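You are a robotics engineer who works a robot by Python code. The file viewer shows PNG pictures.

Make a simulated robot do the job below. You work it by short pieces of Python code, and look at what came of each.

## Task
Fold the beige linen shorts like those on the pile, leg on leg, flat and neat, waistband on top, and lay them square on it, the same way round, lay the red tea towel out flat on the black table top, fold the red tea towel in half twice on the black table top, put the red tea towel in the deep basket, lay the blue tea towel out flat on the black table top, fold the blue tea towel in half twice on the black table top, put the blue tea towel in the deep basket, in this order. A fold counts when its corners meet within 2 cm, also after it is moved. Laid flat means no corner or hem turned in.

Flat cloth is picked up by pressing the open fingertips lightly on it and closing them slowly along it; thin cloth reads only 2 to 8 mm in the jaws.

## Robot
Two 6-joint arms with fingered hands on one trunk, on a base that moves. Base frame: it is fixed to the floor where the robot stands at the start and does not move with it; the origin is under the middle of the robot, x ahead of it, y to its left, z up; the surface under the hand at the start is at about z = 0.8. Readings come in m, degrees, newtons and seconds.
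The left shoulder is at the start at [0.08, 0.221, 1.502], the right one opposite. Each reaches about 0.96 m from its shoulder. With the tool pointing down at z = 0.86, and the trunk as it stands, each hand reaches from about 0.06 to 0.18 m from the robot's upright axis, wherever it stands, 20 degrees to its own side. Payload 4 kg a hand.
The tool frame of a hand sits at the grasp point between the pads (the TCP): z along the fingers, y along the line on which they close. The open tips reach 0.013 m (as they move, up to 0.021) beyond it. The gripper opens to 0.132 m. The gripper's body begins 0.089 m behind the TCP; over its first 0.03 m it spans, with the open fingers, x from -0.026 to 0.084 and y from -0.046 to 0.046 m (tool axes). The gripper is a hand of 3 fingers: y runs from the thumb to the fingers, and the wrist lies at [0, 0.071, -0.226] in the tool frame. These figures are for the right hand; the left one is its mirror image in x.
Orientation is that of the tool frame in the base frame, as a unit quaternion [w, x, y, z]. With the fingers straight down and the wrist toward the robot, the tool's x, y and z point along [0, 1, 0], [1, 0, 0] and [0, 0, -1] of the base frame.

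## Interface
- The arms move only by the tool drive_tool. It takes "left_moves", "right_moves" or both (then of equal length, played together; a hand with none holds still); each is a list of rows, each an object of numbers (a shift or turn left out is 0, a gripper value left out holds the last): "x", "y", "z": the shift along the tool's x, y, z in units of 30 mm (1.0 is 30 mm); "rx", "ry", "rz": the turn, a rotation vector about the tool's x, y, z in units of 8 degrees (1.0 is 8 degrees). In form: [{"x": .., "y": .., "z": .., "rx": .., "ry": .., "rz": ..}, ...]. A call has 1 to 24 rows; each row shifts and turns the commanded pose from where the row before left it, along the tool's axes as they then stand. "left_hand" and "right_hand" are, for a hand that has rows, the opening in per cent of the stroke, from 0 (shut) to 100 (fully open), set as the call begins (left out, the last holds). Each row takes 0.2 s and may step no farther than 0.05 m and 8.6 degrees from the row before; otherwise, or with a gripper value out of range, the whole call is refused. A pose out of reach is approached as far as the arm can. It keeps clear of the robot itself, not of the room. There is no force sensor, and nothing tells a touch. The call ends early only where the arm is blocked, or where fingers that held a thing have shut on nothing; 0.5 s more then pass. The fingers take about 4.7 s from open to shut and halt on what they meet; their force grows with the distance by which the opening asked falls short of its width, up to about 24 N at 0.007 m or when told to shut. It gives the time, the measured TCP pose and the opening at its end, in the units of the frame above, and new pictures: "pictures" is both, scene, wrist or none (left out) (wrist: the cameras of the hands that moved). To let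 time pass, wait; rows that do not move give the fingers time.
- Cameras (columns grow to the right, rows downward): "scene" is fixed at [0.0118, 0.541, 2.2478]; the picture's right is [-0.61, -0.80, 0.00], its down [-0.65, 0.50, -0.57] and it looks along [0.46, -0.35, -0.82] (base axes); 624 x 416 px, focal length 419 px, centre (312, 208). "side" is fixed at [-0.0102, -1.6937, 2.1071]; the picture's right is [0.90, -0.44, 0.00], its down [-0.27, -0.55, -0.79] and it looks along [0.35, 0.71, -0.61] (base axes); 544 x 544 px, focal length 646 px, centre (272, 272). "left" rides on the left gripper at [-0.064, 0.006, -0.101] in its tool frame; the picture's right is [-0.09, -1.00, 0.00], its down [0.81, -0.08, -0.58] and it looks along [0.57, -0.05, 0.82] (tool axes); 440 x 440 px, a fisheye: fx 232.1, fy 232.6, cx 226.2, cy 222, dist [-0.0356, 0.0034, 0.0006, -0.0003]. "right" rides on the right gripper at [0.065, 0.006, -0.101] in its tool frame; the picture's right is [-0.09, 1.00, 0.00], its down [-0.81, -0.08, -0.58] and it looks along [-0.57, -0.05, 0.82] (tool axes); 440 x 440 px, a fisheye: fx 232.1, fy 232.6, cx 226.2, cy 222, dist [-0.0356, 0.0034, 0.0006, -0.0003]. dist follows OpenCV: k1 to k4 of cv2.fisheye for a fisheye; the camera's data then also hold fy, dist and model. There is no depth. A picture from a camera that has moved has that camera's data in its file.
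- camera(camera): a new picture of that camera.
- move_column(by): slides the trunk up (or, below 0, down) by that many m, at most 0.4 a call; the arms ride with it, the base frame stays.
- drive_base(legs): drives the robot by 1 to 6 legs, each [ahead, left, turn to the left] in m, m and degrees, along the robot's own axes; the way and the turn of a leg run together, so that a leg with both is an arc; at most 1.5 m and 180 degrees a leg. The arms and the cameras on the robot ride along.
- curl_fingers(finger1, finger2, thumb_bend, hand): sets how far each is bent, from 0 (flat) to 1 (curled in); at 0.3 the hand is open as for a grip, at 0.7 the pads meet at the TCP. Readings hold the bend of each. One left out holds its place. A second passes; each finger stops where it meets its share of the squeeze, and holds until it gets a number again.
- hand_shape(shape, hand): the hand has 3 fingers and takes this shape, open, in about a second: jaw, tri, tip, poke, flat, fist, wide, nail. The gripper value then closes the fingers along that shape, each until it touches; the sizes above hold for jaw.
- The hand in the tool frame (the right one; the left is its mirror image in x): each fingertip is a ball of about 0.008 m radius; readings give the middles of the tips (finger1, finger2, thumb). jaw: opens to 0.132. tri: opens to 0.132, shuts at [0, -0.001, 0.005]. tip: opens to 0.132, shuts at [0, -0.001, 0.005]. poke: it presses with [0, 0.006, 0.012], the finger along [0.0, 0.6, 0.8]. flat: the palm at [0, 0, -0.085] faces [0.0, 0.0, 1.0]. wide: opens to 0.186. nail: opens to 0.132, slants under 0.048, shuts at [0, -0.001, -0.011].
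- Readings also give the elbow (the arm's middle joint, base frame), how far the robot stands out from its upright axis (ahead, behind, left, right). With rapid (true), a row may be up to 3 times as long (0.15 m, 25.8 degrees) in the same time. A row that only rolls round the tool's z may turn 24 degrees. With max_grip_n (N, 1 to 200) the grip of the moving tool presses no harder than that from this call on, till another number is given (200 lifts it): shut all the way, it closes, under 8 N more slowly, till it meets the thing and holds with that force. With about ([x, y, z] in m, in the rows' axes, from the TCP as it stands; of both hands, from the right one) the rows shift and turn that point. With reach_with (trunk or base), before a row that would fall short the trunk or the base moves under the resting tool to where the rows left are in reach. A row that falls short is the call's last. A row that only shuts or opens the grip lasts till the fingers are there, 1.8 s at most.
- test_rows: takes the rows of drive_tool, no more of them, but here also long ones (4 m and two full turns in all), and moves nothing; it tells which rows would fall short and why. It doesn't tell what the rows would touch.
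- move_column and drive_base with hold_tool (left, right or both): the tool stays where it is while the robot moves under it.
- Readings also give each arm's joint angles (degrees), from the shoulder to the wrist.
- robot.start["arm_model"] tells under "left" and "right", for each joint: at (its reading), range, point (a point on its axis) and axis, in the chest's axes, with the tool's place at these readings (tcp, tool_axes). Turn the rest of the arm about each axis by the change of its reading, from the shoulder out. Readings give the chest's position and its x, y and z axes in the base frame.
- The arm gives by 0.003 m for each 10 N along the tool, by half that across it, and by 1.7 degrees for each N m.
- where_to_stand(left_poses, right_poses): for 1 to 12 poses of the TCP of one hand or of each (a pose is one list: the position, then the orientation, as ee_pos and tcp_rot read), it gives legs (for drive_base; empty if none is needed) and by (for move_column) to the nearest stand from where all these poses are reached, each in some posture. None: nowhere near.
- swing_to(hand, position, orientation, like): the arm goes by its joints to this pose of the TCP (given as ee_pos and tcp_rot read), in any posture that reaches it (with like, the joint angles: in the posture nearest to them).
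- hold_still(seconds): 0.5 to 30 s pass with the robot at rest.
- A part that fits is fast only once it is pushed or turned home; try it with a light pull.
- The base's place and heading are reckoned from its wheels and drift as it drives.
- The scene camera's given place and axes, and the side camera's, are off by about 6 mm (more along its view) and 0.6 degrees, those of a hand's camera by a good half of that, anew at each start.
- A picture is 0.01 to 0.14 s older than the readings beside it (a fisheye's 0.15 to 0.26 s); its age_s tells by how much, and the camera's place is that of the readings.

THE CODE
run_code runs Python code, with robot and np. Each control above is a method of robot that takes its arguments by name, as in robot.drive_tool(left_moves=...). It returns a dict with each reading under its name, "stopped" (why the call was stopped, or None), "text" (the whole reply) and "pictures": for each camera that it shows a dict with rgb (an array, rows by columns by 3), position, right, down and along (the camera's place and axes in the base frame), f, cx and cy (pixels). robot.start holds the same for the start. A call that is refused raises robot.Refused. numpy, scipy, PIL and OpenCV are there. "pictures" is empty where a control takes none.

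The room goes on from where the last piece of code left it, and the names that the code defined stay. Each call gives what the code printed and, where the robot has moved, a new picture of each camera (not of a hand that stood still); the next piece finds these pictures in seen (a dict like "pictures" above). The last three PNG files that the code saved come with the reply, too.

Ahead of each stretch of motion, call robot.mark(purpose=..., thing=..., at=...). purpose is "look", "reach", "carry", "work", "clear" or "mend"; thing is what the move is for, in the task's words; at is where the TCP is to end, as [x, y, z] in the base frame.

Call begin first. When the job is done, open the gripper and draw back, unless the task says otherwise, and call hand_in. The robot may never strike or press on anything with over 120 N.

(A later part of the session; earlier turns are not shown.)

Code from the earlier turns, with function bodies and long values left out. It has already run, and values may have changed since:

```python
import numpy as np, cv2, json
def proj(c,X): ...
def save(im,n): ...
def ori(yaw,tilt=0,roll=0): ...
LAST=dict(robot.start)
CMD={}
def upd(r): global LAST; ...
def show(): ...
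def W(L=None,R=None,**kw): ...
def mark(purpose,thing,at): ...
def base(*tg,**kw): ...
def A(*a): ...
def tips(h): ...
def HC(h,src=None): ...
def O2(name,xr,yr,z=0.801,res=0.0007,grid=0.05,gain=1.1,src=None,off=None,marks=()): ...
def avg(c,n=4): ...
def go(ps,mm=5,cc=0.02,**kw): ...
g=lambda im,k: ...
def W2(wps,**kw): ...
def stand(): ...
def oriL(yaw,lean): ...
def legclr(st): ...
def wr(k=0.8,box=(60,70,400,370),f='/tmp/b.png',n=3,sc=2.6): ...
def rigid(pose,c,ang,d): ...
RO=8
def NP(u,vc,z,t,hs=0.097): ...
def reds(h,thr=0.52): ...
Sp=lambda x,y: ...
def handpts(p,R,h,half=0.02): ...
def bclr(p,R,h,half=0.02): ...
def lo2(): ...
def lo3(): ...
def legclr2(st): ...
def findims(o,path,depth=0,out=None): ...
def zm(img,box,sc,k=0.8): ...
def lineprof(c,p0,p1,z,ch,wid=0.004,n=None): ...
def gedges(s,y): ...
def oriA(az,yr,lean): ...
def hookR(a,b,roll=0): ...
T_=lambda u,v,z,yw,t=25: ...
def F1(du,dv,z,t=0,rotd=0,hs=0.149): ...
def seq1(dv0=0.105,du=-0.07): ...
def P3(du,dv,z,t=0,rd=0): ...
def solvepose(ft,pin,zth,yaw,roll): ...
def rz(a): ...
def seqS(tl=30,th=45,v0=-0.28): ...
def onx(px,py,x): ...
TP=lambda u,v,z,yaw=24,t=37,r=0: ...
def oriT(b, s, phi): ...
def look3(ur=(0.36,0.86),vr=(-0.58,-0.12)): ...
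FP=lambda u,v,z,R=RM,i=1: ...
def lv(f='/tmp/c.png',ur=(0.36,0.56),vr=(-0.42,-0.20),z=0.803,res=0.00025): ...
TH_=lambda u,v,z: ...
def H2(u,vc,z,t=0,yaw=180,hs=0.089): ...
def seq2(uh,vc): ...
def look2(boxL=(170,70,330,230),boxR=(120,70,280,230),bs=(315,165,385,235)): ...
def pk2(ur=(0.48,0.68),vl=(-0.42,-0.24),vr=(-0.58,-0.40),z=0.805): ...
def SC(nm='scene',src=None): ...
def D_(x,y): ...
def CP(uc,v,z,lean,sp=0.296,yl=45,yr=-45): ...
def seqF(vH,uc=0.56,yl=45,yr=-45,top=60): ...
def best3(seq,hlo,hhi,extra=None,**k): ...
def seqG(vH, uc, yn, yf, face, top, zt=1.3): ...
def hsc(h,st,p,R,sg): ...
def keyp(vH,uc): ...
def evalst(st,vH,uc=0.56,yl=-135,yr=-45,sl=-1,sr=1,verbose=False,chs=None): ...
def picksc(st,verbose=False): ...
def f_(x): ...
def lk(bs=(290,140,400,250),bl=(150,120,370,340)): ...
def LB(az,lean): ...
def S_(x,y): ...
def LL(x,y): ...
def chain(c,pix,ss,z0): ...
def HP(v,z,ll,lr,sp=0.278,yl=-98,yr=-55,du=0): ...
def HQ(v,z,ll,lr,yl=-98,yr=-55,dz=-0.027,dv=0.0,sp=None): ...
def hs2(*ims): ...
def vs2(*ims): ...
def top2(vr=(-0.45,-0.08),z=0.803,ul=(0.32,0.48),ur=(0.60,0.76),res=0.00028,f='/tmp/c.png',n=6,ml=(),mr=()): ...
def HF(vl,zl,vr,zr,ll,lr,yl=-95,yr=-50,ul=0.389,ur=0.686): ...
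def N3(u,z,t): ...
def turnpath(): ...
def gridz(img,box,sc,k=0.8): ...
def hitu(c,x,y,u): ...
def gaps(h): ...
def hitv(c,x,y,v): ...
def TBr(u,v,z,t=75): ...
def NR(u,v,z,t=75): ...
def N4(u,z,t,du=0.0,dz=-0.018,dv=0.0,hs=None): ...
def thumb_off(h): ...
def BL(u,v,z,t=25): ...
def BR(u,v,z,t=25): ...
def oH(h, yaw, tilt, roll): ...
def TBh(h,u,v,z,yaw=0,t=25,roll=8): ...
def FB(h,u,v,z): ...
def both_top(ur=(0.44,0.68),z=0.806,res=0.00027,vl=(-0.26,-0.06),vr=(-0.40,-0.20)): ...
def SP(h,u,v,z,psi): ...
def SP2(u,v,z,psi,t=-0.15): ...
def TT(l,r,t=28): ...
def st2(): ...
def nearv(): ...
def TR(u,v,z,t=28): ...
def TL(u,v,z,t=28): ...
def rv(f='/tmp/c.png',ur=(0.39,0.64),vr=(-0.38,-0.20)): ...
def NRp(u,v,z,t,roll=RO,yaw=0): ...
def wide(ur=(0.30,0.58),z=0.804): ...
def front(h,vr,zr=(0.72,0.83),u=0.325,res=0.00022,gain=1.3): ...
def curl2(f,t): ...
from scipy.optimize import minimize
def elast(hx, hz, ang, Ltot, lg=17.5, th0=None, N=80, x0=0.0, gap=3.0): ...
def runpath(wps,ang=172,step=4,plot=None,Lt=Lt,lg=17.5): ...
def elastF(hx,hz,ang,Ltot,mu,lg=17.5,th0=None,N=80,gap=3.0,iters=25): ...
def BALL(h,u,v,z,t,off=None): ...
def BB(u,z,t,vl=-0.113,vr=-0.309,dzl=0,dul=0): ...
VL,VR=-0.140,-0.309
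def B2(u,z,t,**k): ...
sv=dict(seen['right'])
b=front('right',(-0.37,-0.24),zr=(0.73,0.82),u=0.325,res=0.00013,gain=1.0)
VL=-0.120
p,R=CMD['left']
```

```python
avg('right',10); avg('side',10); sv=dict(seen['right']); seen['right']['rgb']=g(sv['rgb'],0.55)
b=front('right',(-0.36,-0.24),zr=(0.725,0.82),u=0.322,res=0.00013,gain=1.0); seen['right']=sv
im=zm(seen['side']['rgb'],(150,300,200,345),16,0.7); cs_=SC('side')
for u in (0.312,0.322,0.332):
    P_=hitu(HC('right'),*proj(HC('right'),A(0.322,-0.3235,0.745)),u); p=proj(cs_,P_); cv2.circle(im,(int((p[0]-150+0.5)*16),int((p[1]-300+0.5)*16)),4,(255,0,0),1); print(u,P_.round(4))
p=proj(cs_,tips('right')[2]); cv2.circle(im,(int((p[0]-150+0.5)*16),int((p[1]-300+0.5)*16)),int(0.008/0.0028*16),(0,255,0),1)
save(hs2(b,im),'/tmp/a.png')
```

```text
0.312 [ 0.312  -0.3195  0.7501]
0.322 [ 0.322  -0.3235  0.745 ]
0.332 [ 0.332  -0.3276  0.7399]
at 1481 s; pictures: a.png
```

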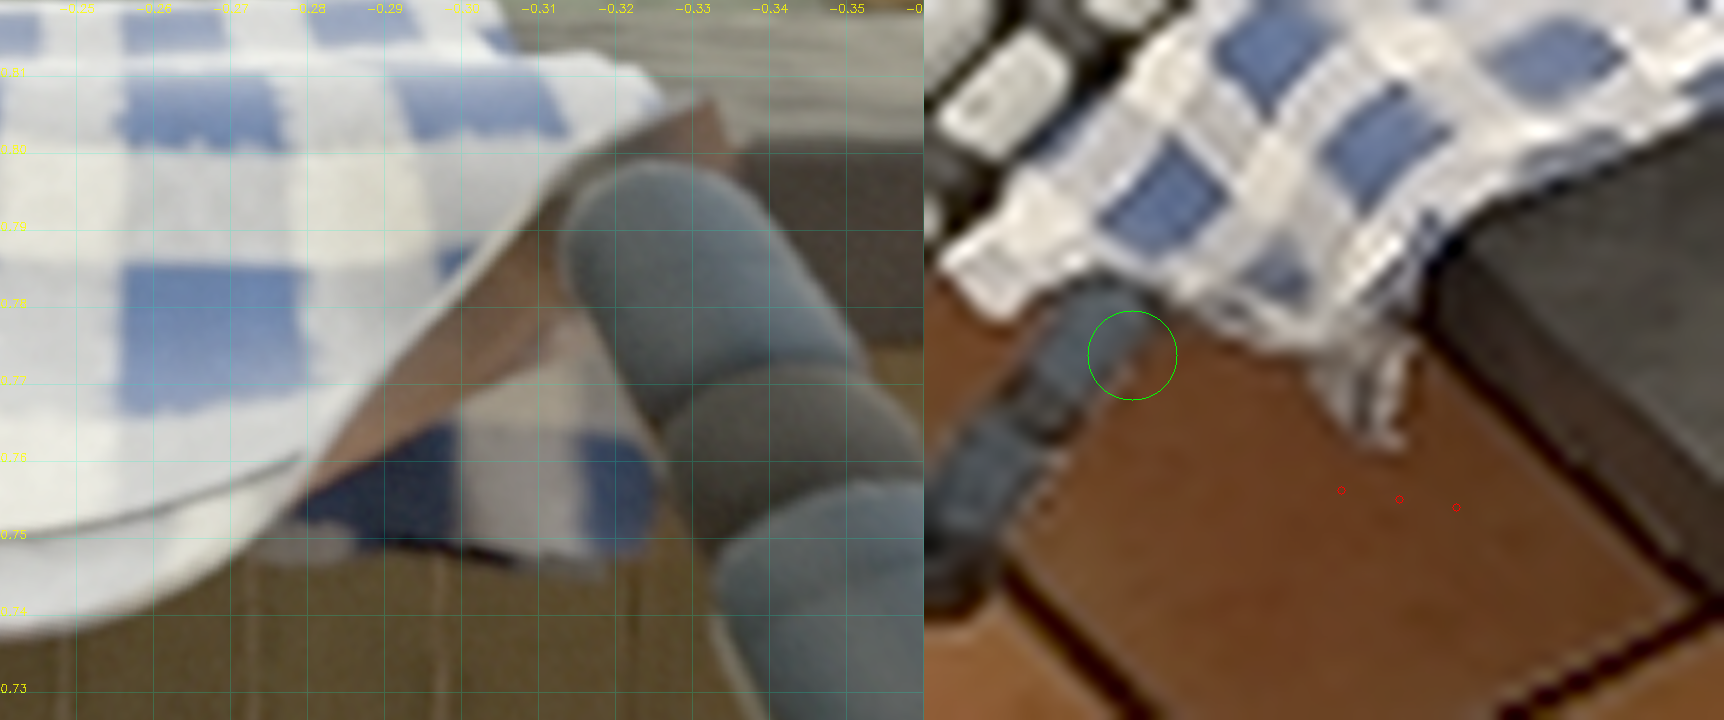

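```python
off77=np.array(LAST['right_fingertips'][2])
go(W(R=[BALL('right',0.281,VR,0.775,80),BALL('right',0.290,VR,0.750,80)],v=0.008),cc=0.0)
upd(robot.curl_fingers(finger1=0.05,finger2=0.05,thumb_bend=0.58,hand='right'))
VR=-0.304
R80=ori(0,80,RO)
go(W(R=[(A(0.300,VR,0.742),R80),(A(0.318,VR,0.741),R80)],v=0.008),cc=0.0)
print(tips('right').round(4),LAST['right_bend'],LAST['right_fingertips'])
avg('right',8); avg('side',6); sv=dict(seen['right']); seen['right']['rgb']=g(sv['rgb'],0.6)
b=front('right',(-0.36,-0.22),zr=(0.71,0.82),u=0.322,res=0.00015,gain=1.0); seen['right']=sv
save(hs2(b,zm(seen['side']['rgb'],(120,250,230,350),7,0.9)),'/tmp/a.png')
```

```text
rows 8 margin (50.3, 'right', 0, [-24.0, -16.0, 80.0, -21.0, -26.0, 32.0]) clear (0.12, 0) jump 2 minj4 66
rows 6 margin (45.1, 'right', 5, [-21.0, -5.0, 59.0, -28.0, -16.0, 38.0]) clear (0.125, 2) jump 2 minj4 59
[[ 0.3244 -0.2934  0.8398]
 [ 0.3284 -0.3166  0.8394]
 [ 0.3171 -0.3029  0.7095]] [0.06, 0.03, 0.57] [[0.0119, 0.0992, -0.0092], [-0.0116, 0.0996, -0.0085], [0.0001, -0.0304, 0.0047]]
at 1486 s; pictures: scene, right, side, a.png
```

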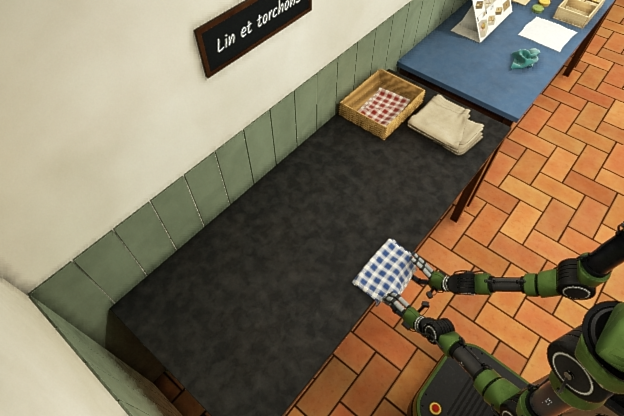

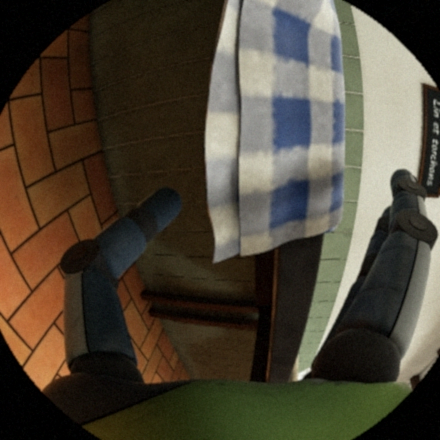

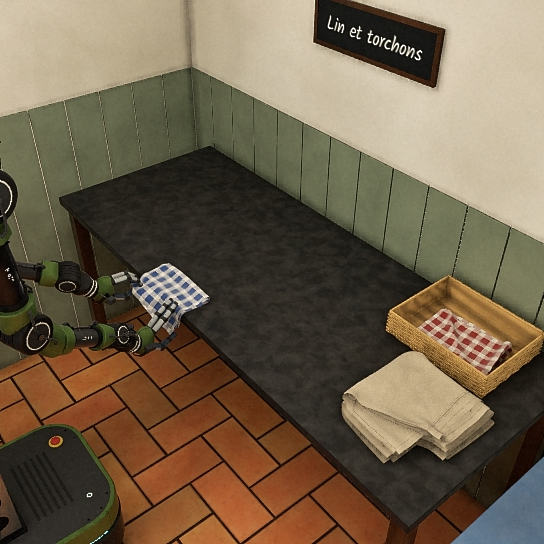

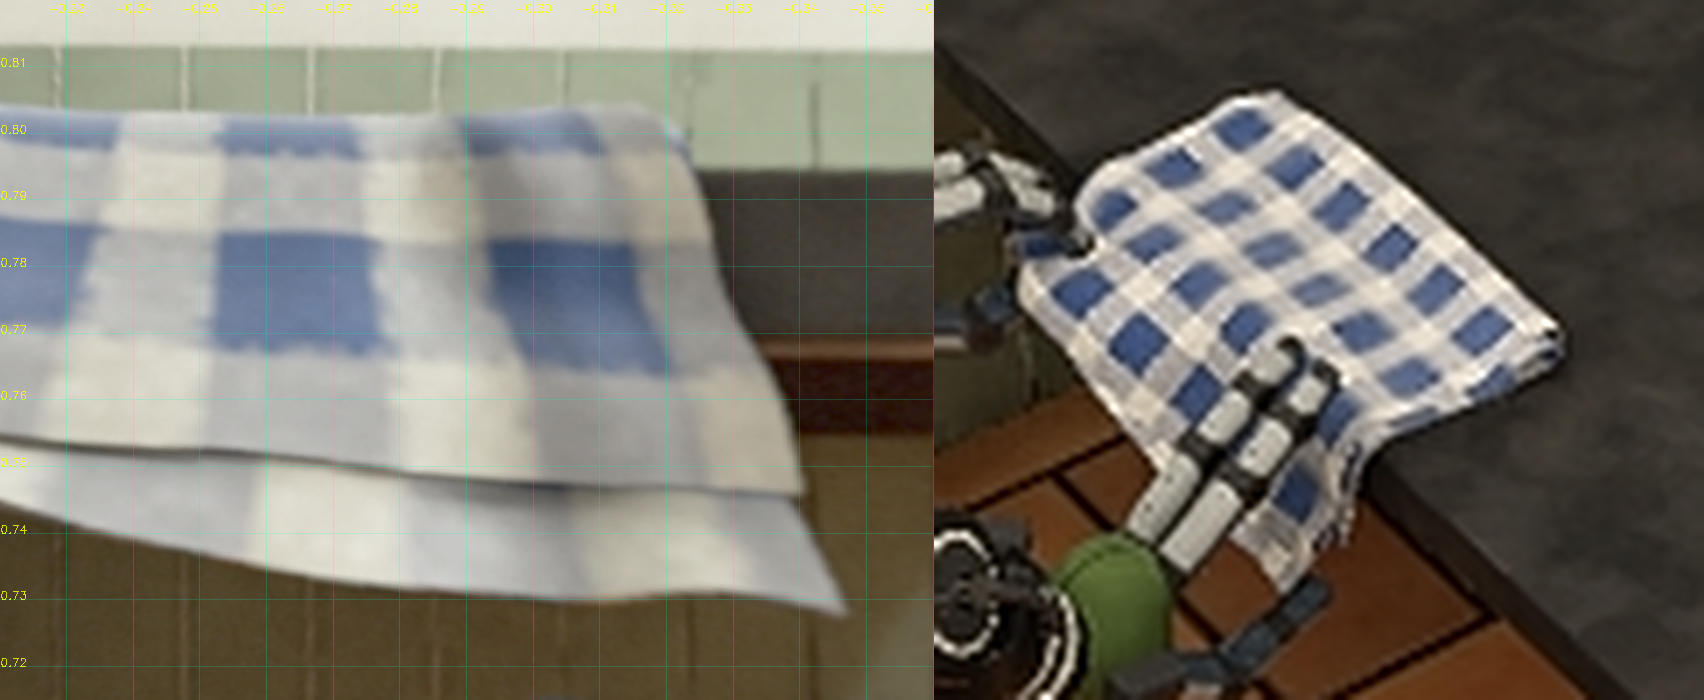

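```python
go(W(R=[(A(0.322,VR,0.729),R80)],v=0.008),cc=0.0)
upd(robot.curl_fingers(thumb_bend=0.77,hand='right')); upd(robot.hold_still(seconds=0.5))
print(tips('right').round(4),LAST['right_bend'])
go(W(R=[BALL('right',0.317,VR,0.733,80),BALL('right',0.311,VR,0.739,80),BALL('right',0.305,VR,0.750,80),BALL('right',0.300,VR,0.765,80),BALL('right',0.299,VR,0.780,80),BALL('right',0.302,VR,0.794,80)],v=0.005),cc=0.0)
print(tips('right').round(4),LAST['right_bend'])
avg('right',6); avg('side',6)
save(np.hstack([zm(seen['right']['rgb'],(100,60,340,330),3.3,0.55),cv2.resize(zm(seen['side']['rgb'],(120,250,230,350),8,0.9),(891,891))]),'/tmp/c.png')
```

```text
rows 4 margin (39.9, 'right', 3, [-21.0, -2.0, 54.0, -32.0, -14.0, 42.0]) clear (0.126, 0) jump 2 minj4 54
[[ 0.328  -0.2939  0.8279]
 [ 0.332  -0.317   0.8275]
 [ 0.3202 -0.3041  0.7288]] [0.06, 0.03, 0.78]
rows 16 margin (40.9, 'right', 0, [-21.0, -3.0, 55.0, -31.0, -14.0, 42.0]) clear (0.114, 15) jump 2 minj4 55
[[ 0.3095 -0.2939  0.8932]
 [ 0.3136 -0.3171  0.8928]
 [ 0.3014 -0.3042  0.7941]] [0.06, 0.03, 0.78]
at 1492 s; pictures: scene, right, side, c.png
```

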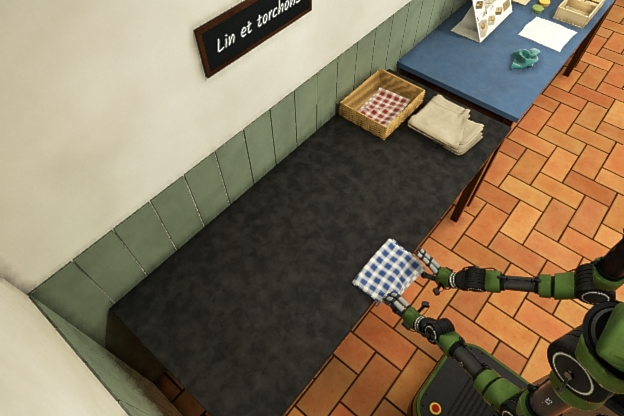

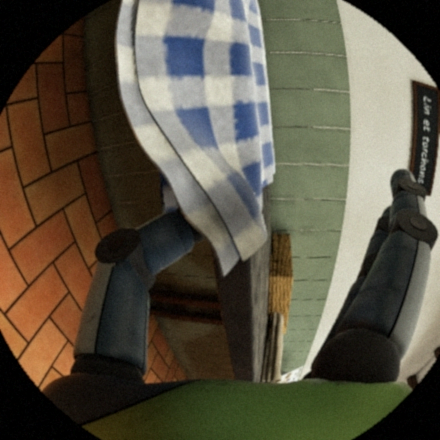

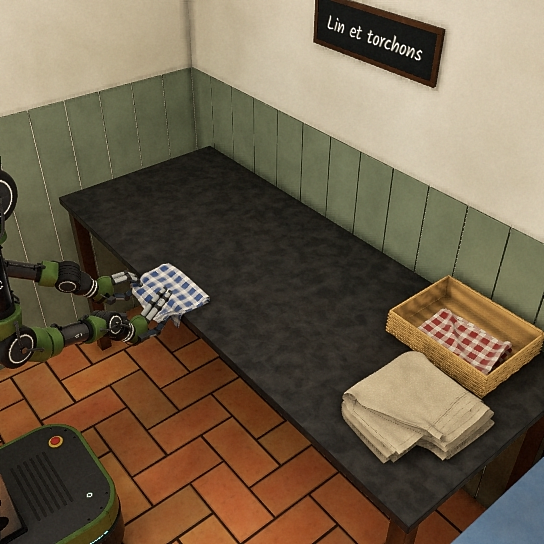

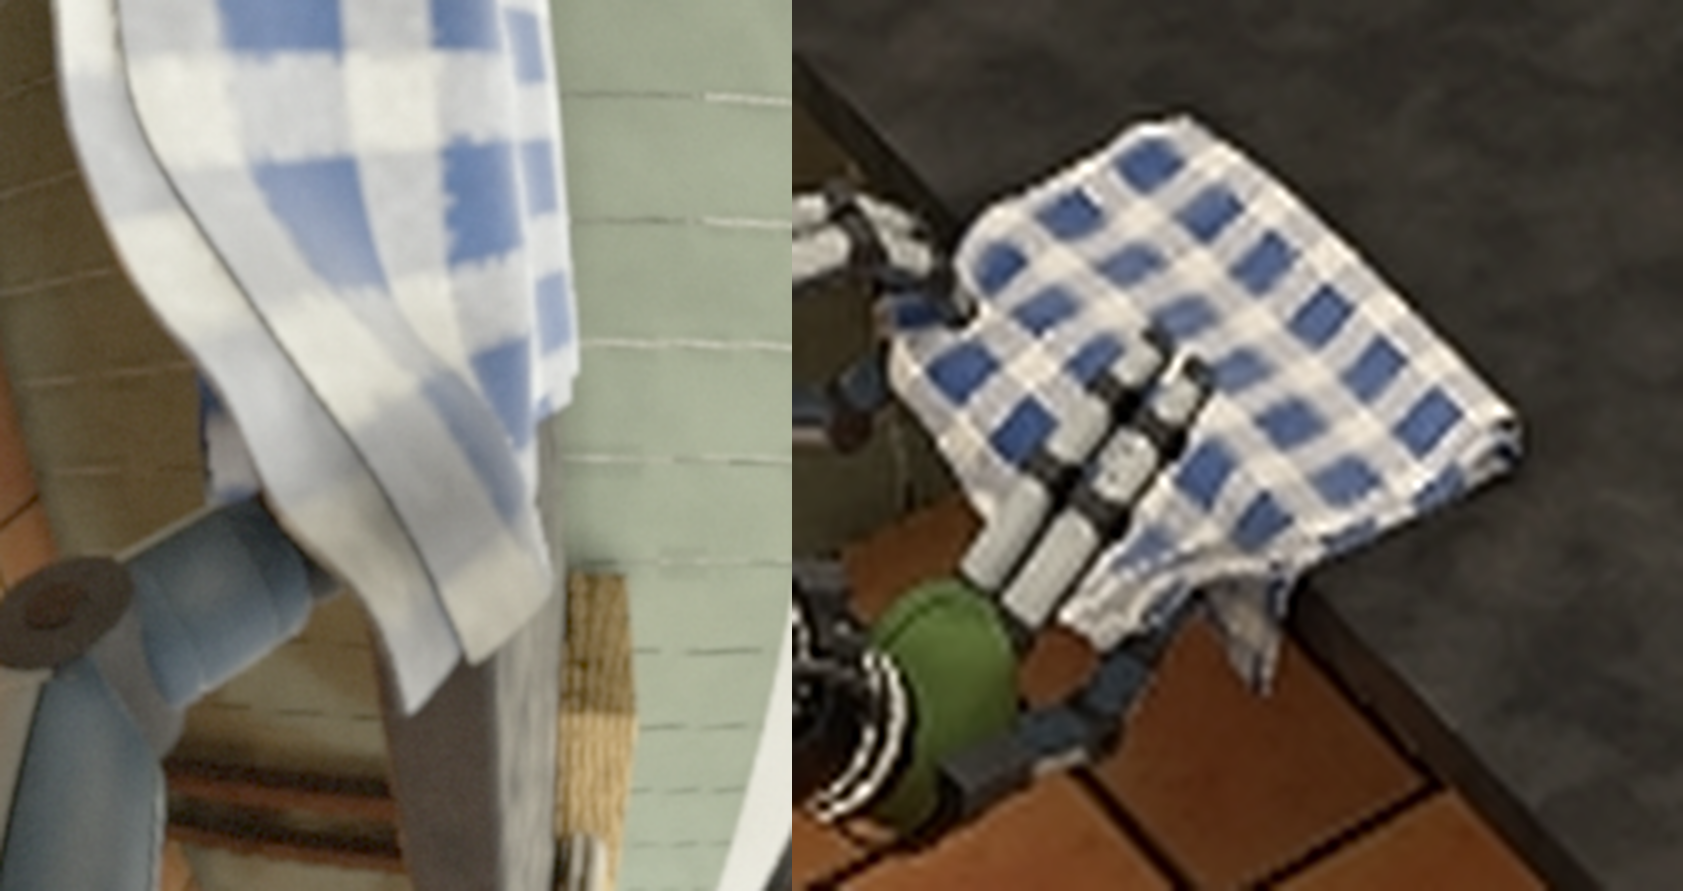

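```python
upd(robot.curl_fingers(finger1=0.76,finger2=0.76,hand='right')); upd(robot.hold_still(seconds=1.0))
print(tips('right').round(4),gaps('right'),LAST['right_bend'])
pl,Rl=CMD['left']; pr,Rr=CMD['right']
go(W2([((pl+A(0.008,0,0.012),Rl),(pr+A(0.012,0,0.024),Rr))],v=0.005),cc=0.0)
print(tips('right').round(4),gaps('right'),LAST['right_bend'])
upd(robot.curl_fingers(thumb_bend=0.725,hand='right'))
print(tips('right').round(4),gaps('right'),LAST['right_bend'],gaps('left')); show()
wr(box=(60,60,380,360),sc=2.45,k=0.6)
avg('side',6); avg('scene',6)
save(np.hstack([zm(seen['side']['rgb'],(120,250,230,350),8,0.9),zm(seen['scene']['rgb'],(335,225,435,325),8,0.9)]),'/tmp/c.png')
```

```text
[[ 0.3106 -0.2915  0.8046]
 [ 0.317  -0.3146  0.8089]
 [ 0.3023 -0.3044  0.7943]] [0.0185 0.0231] [0.67, 0.62, 0.78]
rows 7 margin (52.7, 'left', 0, [-22.0, -13.0, 81.0, -17.0, -29.0, 27.0]) clear (0.113, 2) jump 1 minj4 78
[[ 0.3206 -0.2914  0.8267]
 [ 0.3249 -0.3156  0.8248]
 [ 0.3131 -0.3046  0.8165]] [0.0183 0.0182] [0.68, 0.68, 0.78]
[[ 0.3158 -0.2912  0.8212]
 [ 0.3193 -0.3151  0.8197]
 [ 0.3174 -0.3034  0.8085]] [0.0177 0.0163] [0.73, 0.73, 0.69] [0.0173 0.0182]
t 1497.8 stand [-0.223, -0.212, -0.1, 1.453]
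left [0.3123, -0.1208, 0.8179] (-8.0, 80.1, -0.2) cmd-meas [0.1, 0.2, 1.4] w 0.0019 bend [0.73, 0.73, 0.69] q [-21.5, -12.1, 0.0, 82.2, -14.9, -31.4, 24.2]
right [0.3148, -0.3039, 0.8175] (8.0, 80.0, 0.3) cmd-meas [0.4, -0.1, 1.3] w 0.0026 bend [0.73, 0.73, 0.69] q [-21.1, -11.7, 0.0, 81.8, -13.9, -31.2, 22.9]
at 1498 s; pictures: scene, right, left, side, b.png, c.png
```

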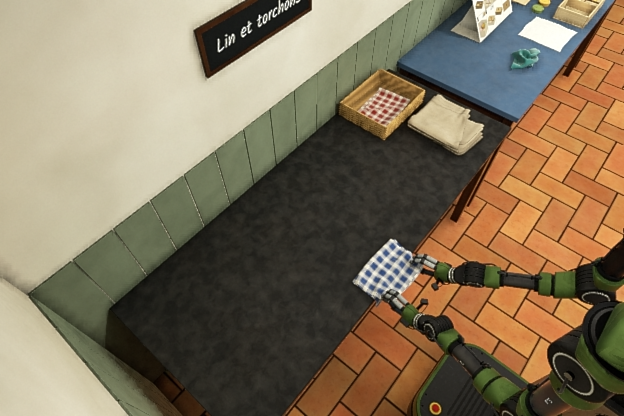

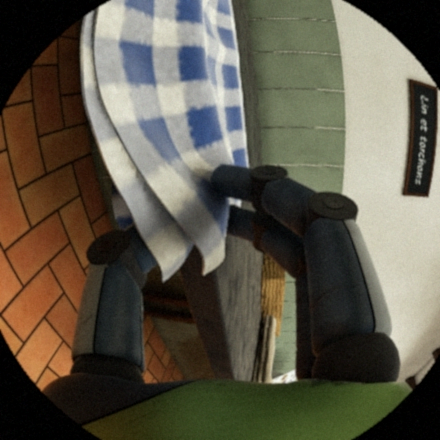

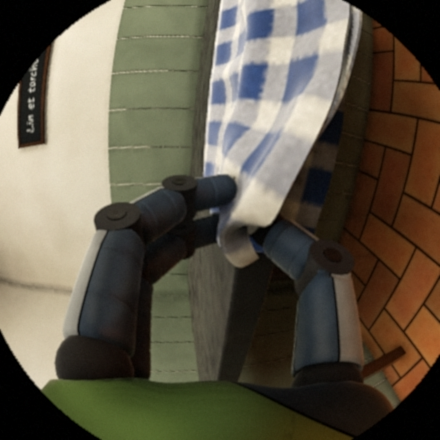

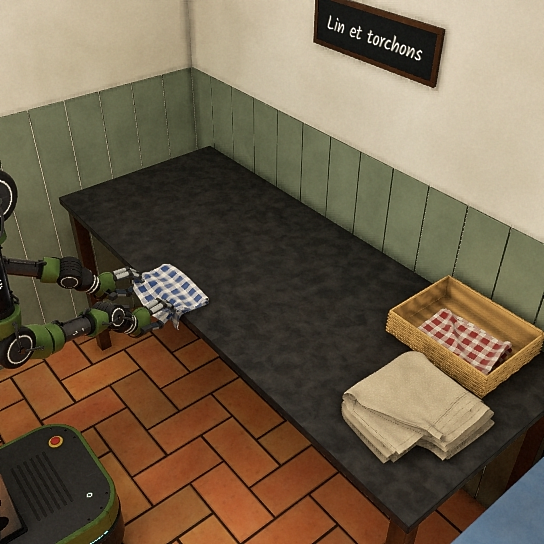

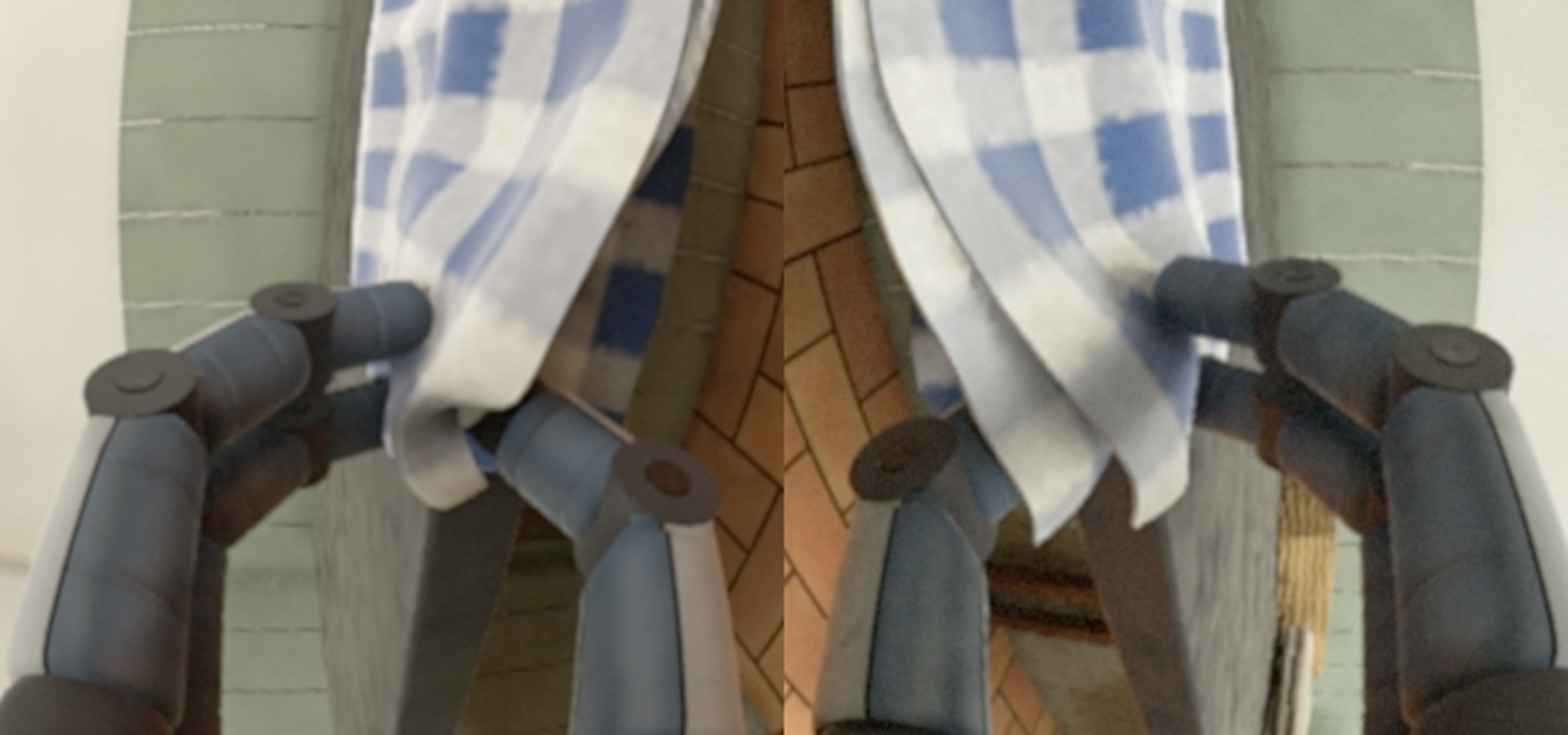

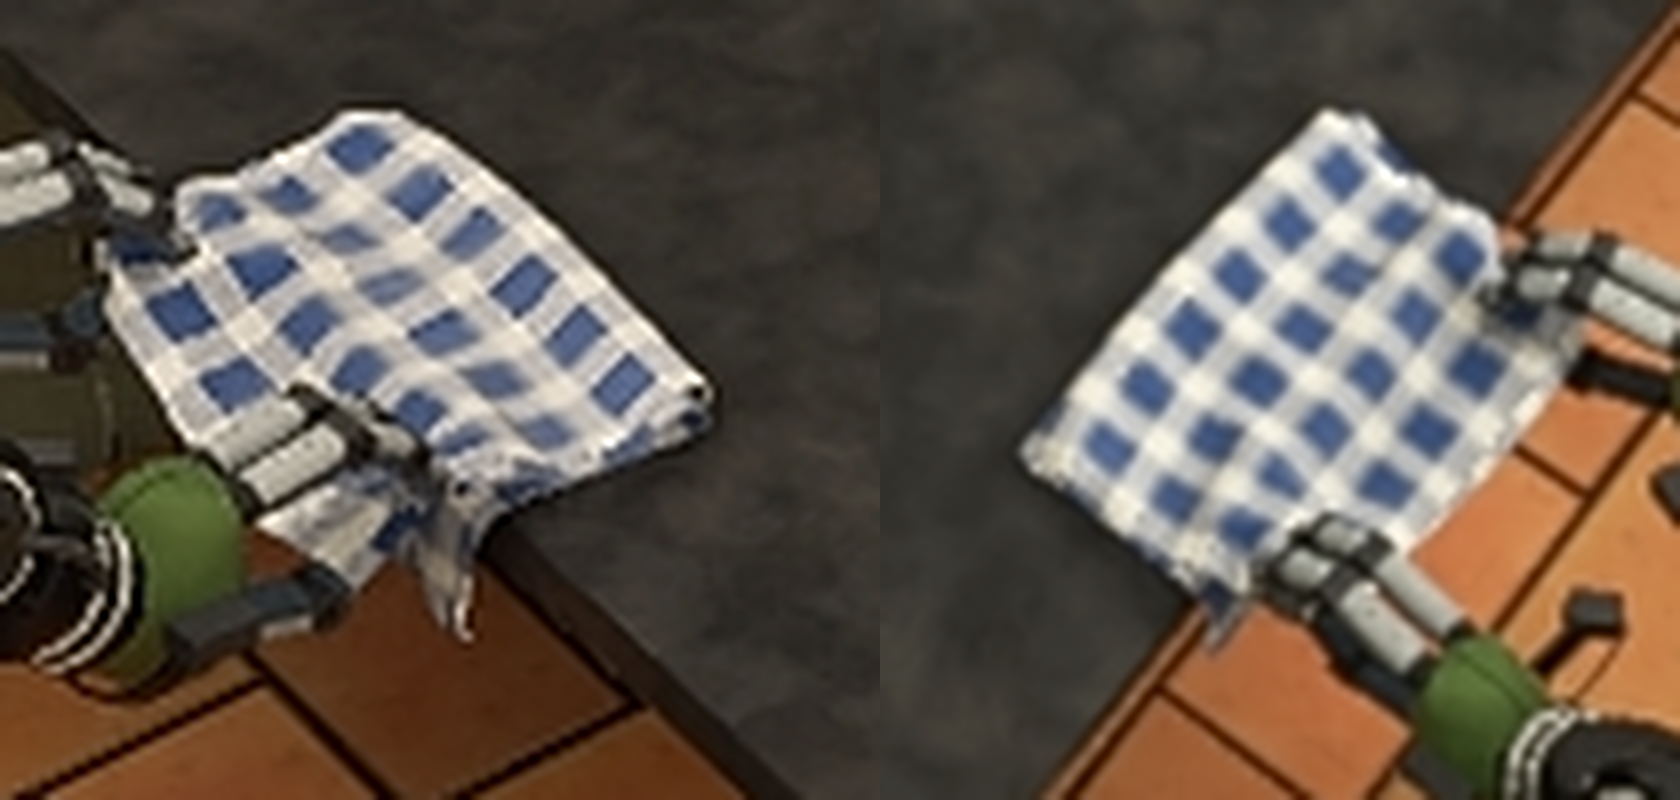

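```python
VC=-0.2125; H3=0.0925
mark('work','blue tea towel',(0.47,VC-H3,0.90))
ps=W2([N3(0.330,0.845,76),N3(0.355,0.878,70),N3(0.395,0.905,63),N3(0.44,0.917,57),N3(0.48,0.910,55)],v=0.012,w=3)
go(ps,cc=0.0); print(gaps('left'),gaps('right'))
avg('side',6); avg('scene',6)
save(np.hstack([zm(seen['side']['rgb'],(110,220,250,350),6,0.9),zm(seen['scene']['rgb'],(315,195,445,325),6,0.9)]),'/tmp/c.png')
```

```text
rows 19 margin (35.5, 'left', 15, [-12.0, 12.0, 85.0, 3.0, -79.0, 6.0]) clear (0.114, 0) jump 4 minj4 78
[0.0173 0.0178] [0.0195 0.0178]
at 1502 s; pictures: scene, right, left, side, c.png
```

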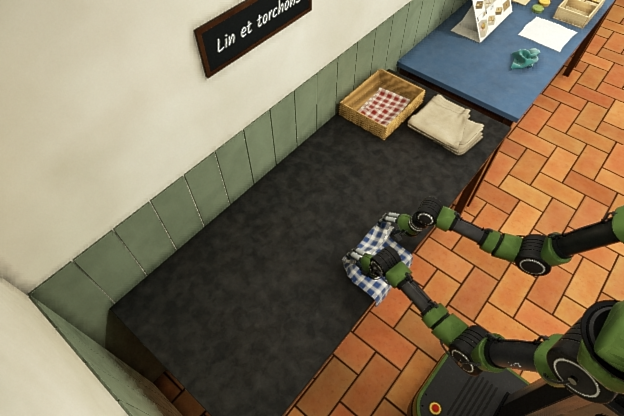

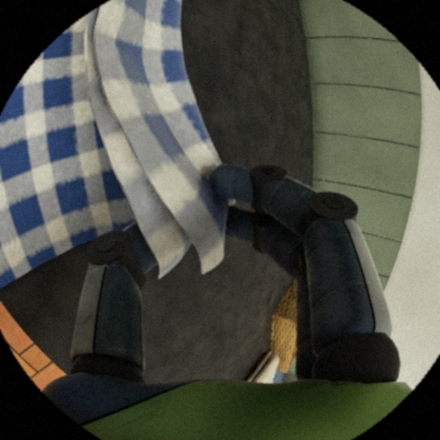

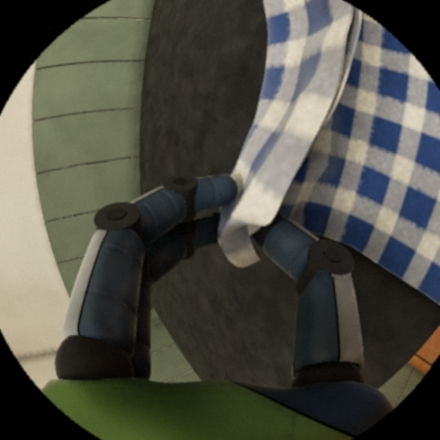

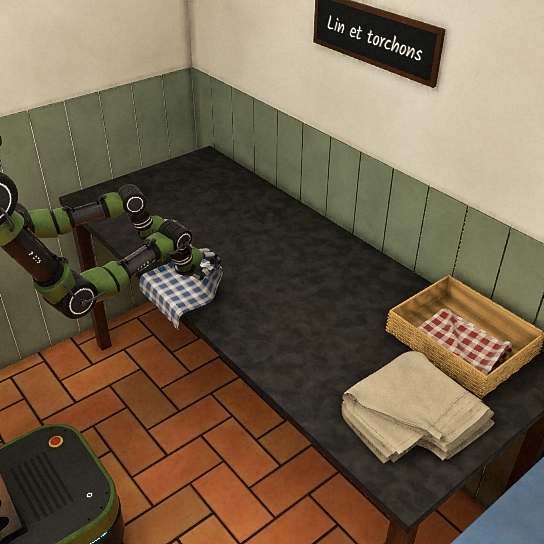

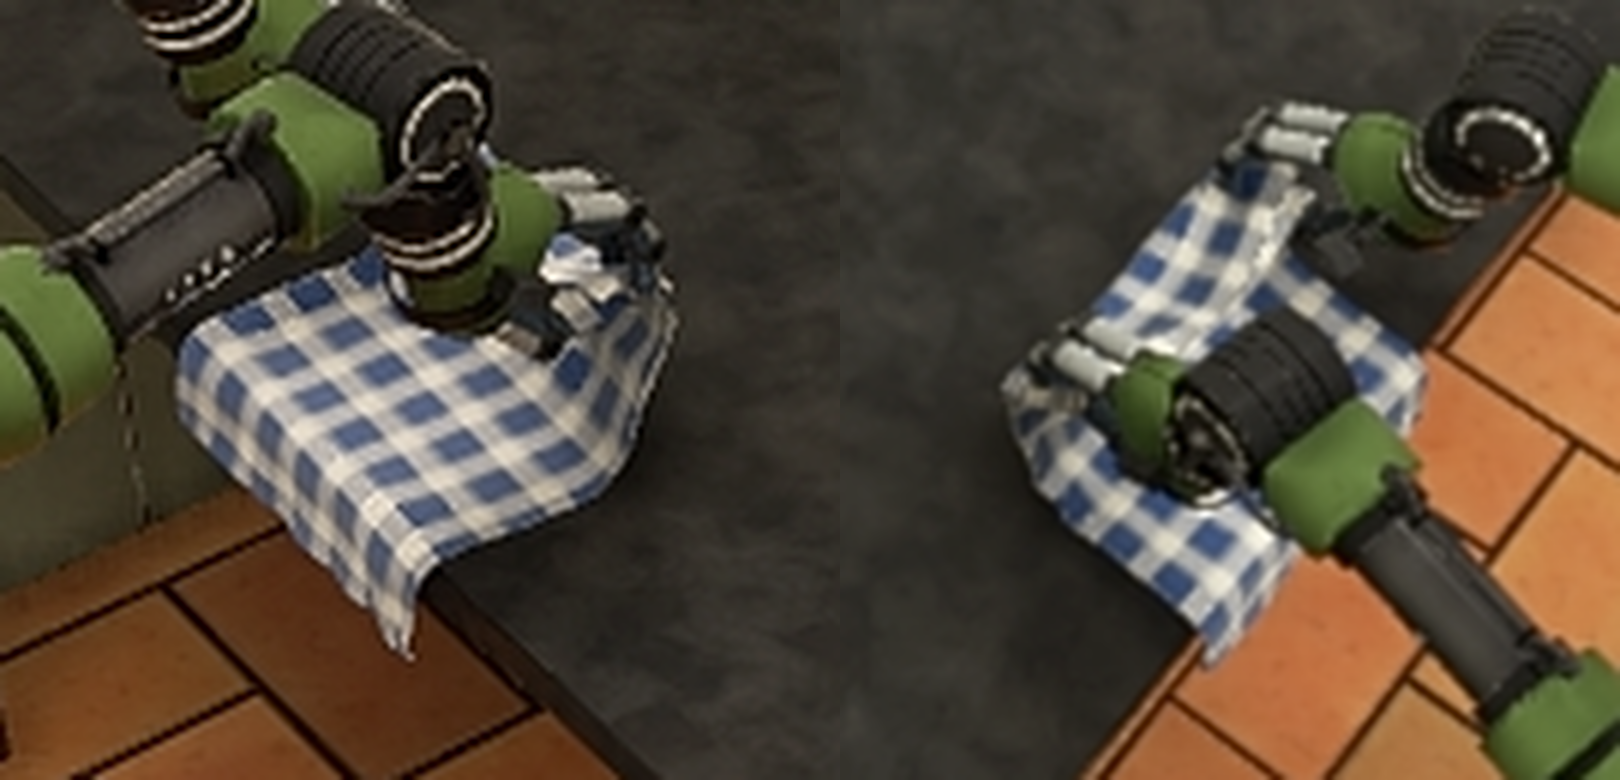

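```python
mark('work','blue tea towel',(0.64,VC-H3,0.91))
st=stand(); base((st[0]+0.16,st[1],0.0)); show(); print(gaps('left'),gaps('right'))
avg('side',6); avg('scene',6)
a=O2('scene',(0.30,0.70),(-0.42,-0.02),z=0.803,res=0.00055,grid=0.02,gain=1.2)
b=O2('side',(0.30,0.70),(-0.42,-0.02),z=0.803,res=0.00055,grid=0.02,gain=1.2)
save(hs2(a,b),'/tmp/c.png')
```

```text
legs [[0.16, 0.0001, 0.1]] -> [-0.059, -0.207, 0.1, 1.454]
t 1504.9 stand [-0.059, -0.207, 0.1, 1.454]
left [0.6414, -0.1204, 0.9091] (-6.7, 55.3, -2.6) cmd-meas [0.0, 0.0, 0.0] w 0.0019 bend [0.73, 0.73, 0.69] q [-11.4, 16.9, 0.0, 77.9, 3.2, -79.1, 5.2]
right [0.6411, -0.3053, 0.9093] (6.7, 55.3, 2.7) cmd-meas [0.0, 0.0, 0.0] w 0.0026 bend [0.73, 0.73, 0.69] q [-11.4, 17.0, 0.0, 77.8, 3.3, -79.1, 5.1]
[0.0173 0.0178] [0.0195 0.0178]
at 1505 s; pictures: scene, right, left, side, c.png
```

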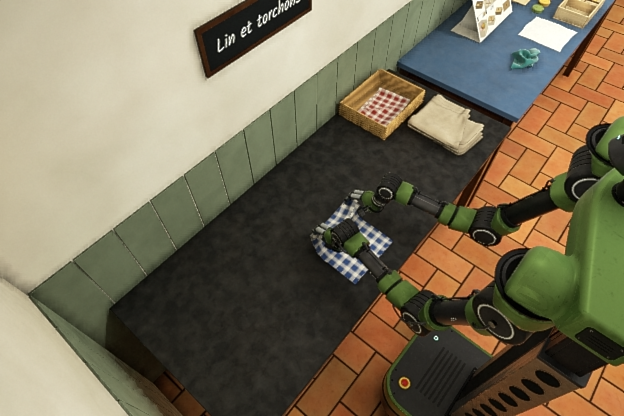

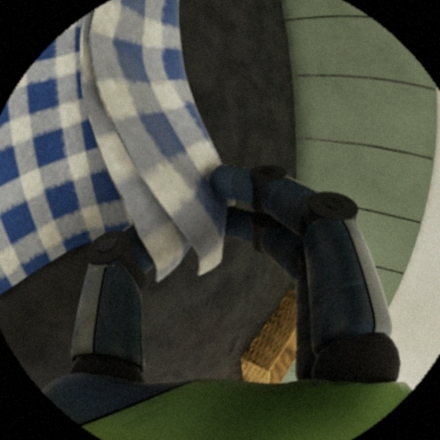

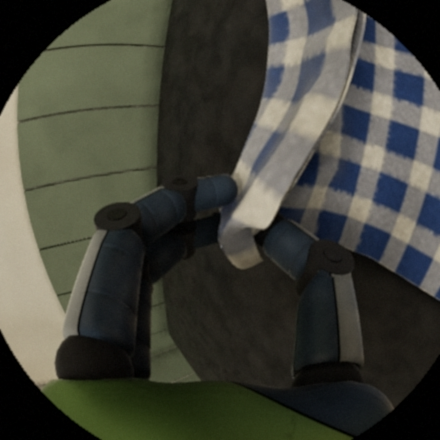

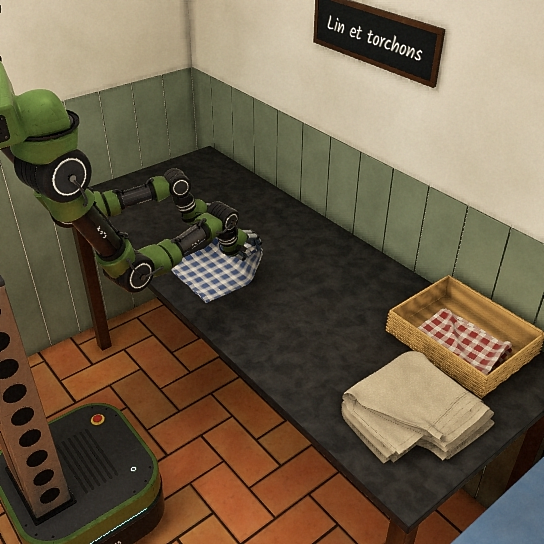

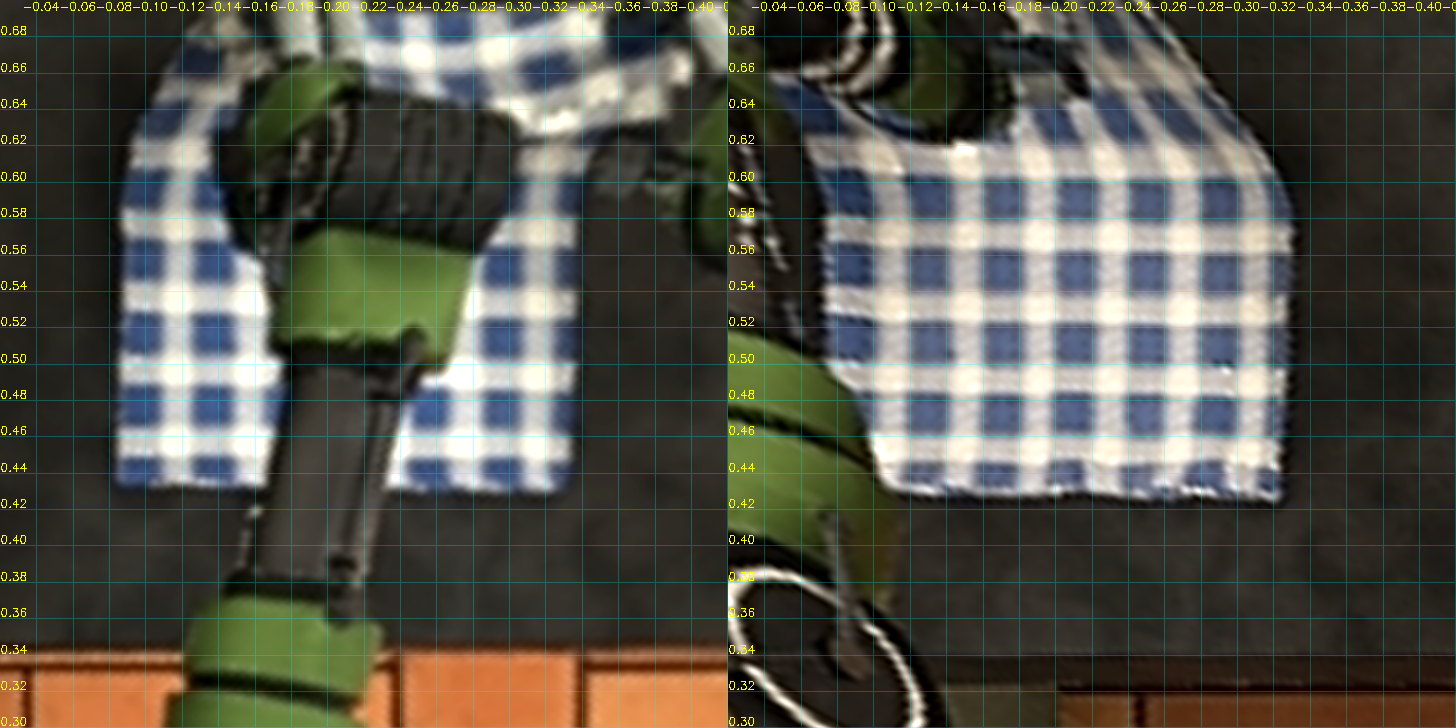

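```python
for c in ('left','right'): avg(c,10)
ims=[]
for h,box in (('left',(180,40,370,290)),('right',(70,40,260,290))):
    im=zm(seen[h]['rgb'],box,4.2,0.55); c=HC(h); t=tips(h)
    for i in (0,1):
        ct=t[i]+(t[2]-t[i])/np.linalg.norm(t[2]-t[i])*0.008
        for P_,col in ((t[i],(255,0,0)),(ct,(0,255,0))):
            p=proj(c,P_); cv2.circle(im,(int((p[0]-box[0]+0.5)*4.2),int((p[1]-box[1]+0.5)*4.2)),4,col,1)
    ims.append(im)
save(np.hstack(ims),'/tmp/b.png')
```

```text
at 1505 s; pictures: b.png
```

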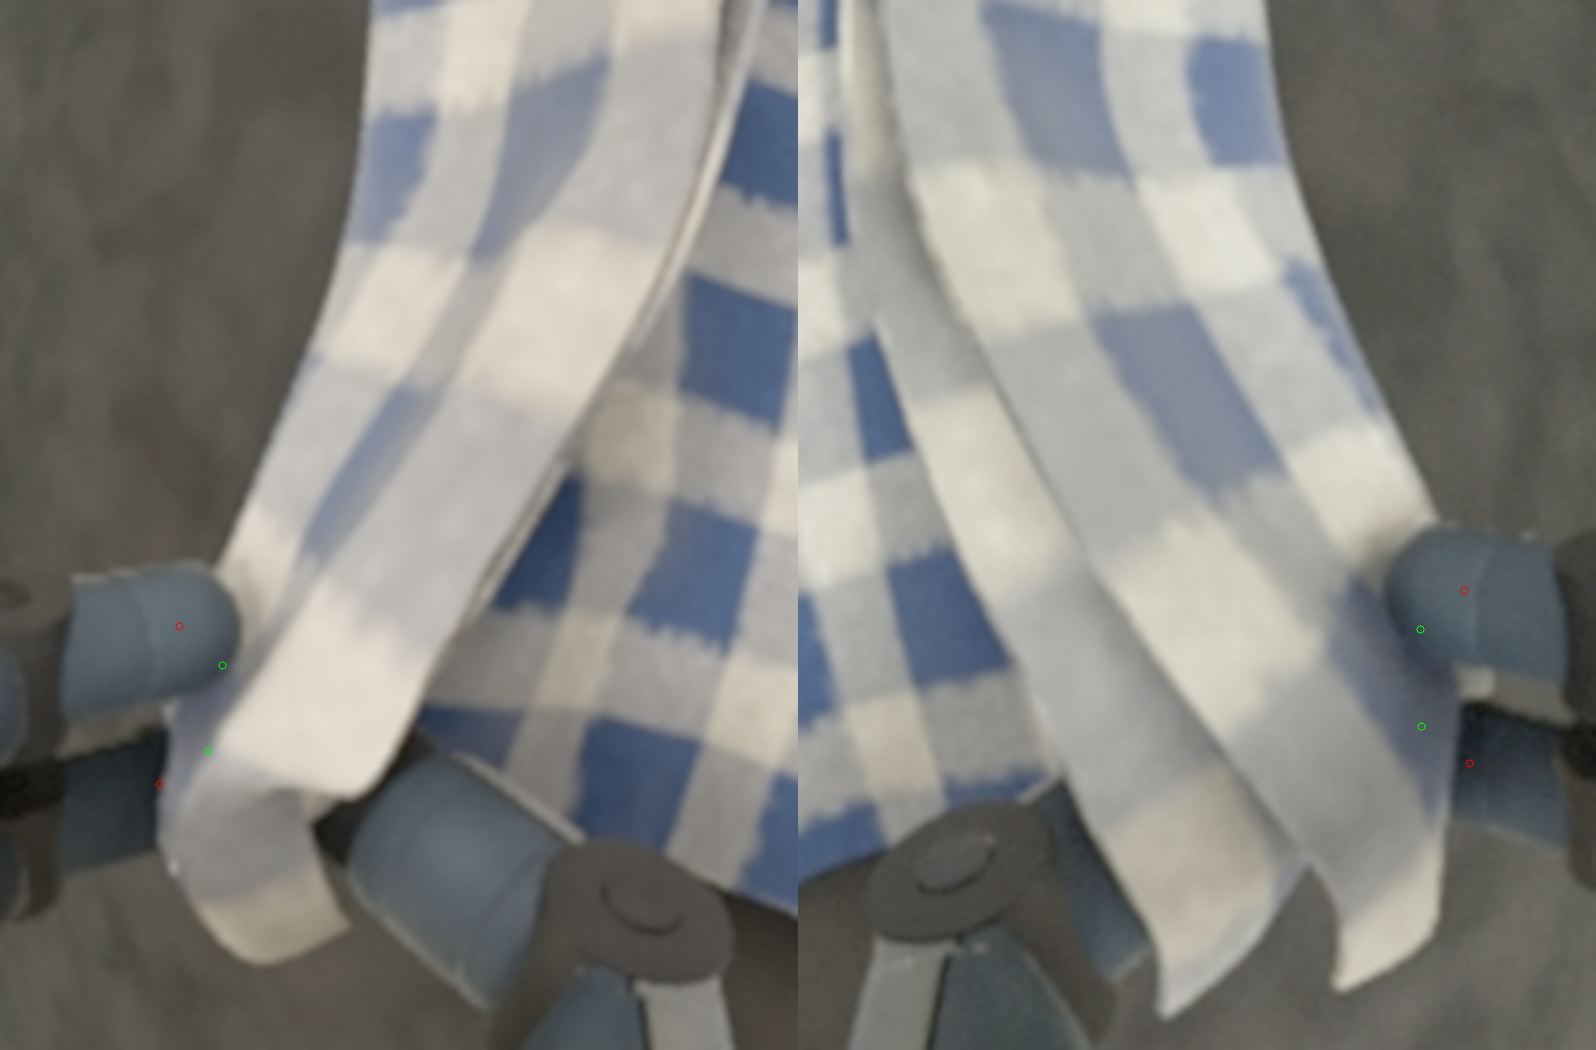

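```python
Lt2=304
for hx in (105,110,115,120,125):
    print(hx,runpath([(190,120),(hx,105),(hx,20)],ang=168,Lt=Lt2))
def elastF(hx,hz,ang,Ltot,mu,lg=17.5,th0=None,N=80,gap=3.0,iters=25,fr=0.58):
    ds=Ltot/N; a1=np.radians(ang); Fx=np.zeros(N); th=th0; k=20*ds; idx=np.arange(N)
    for it_ in range(iters):
        def f(th):
            c=np.cos(th)*ds; s_=np.sin(th)*ds; x=np.cumsum(c); z=np.cumsum(s_)
            d=np.diff(np.r_[0,th,a1]); E=0.5*lg**3*np.sum(d*d)/ds+ds*np.sum(z)-Fx@x; gth=lg**3*(d[:-1]-d[1:])/ds
            gz=np.full(N,ds); gx=-Fx.copy(); fl=np.where(idx>fr*N,gap,0.0)
            p=np.minimum(z-fl,0); E+=0.5*k*np.sum(p*p); gz+=k*p
            E+=150*((x[-1]-hx)**2+(z[-1]-hz)**2); gx[-1]+=300*(x[-1]-hx); gz[-1]+=300*(z[-1]-hz)
            return E,gth-np.cumsum(gx[::-1])[::-1]*s_+np.cumsum(gz[::-1])[::-1]*c
        th=minimize(f,th,jac=True,method='L-BFGS-B',options=dict(maxiter=3000,ftol=1e-13,gtol=1e-6)).x
        x=np.cumsum(np.cos(th))*ds; z=np.cumsum(np.sin(th))*ds
        Nn=np.where((idx>fr*N)&(np.cos(th)<0),-k*np.minimum(z-gap,0),0); Fx=0.75*Fx+0.25*mu*Nn
    j=int(np.argmax(Nn)); return th,float(round(x.max(),1)),float(round(300*(x[-1]-hx),1)),float(round(x[j]-(N-1-j)*ds,1)),float(round(Nn.sum(),1))
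for hz,hx,an in [(70,88,166),(60,77,164),(50,68,162),(40,60,160),(30,54,160),(24,51,160)]:
    th=None
    for p in [(190,120),(115,105),(115,70),(hx+15,hz),(hx,hz)]: th,x,z,H,land=elast(p[0],p[1],an,Lt2,th0=th)
    print(hz,hx,'free',land and round(land,1),[(mu,elastF(hx,hz,an,Lt2,mu,th0=th)[1:]) for mu in (0.5,1.0)])
```

```text
105 ([105.0, 65.0], np.float64(62.7), np.float64(178.1), np.float64(17.0))
110 ([110.0, 56.0], np.float64(76.4), np.float64(184.9), np.float64(16.9))
115 ([115.0, 52.0], np.float64(85.4), np.float64(189.5), np.float64(17.0))
120 ([120.0, 44.0], np.float64(98.0), np.float64(195.6), np.float64(17.0))
125 ([125.0, 36.0], np.float64(109.9), np.float64(201.6), np.float64(17.1))
70 88 free 41.1 [(0.5, (167.9, 1.9, 42.6, 5.8)), (1.0, (168.1, 2.9, 43.1, 4.1))]
60 77 free 41.9 [(0.5, (168.5, 7.0, 44.3, 13.5)), (1.0, (169.0, 9.9, 45.2, 9.8))]
50 68 free 43.0 [(0.5, (169.1, 11.4, 45.3, 20.7)), (1.0, (169.7, 16.7, 46.4, 15.7))]
40 60 free 43.5 [(0.5, (169.1, 15.4, 45.4, 28.3)), (1.0, (169.6, 23.7, 46.2, 22.4))]
30 54 free 44.4 [(0.5, (169.2, 19.3, 45.5, 35.7)), (1.0, (169.6, 31.1, 46.2, 29.6))]
24 51 free 44.7 [(0.5, (169.2, 21.8, 45.5, 40.7)), (1.0, (169.5, 36.1, 45.9, 34.7))]
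at 1505 s; pictures: none, as the robot has not moved
```

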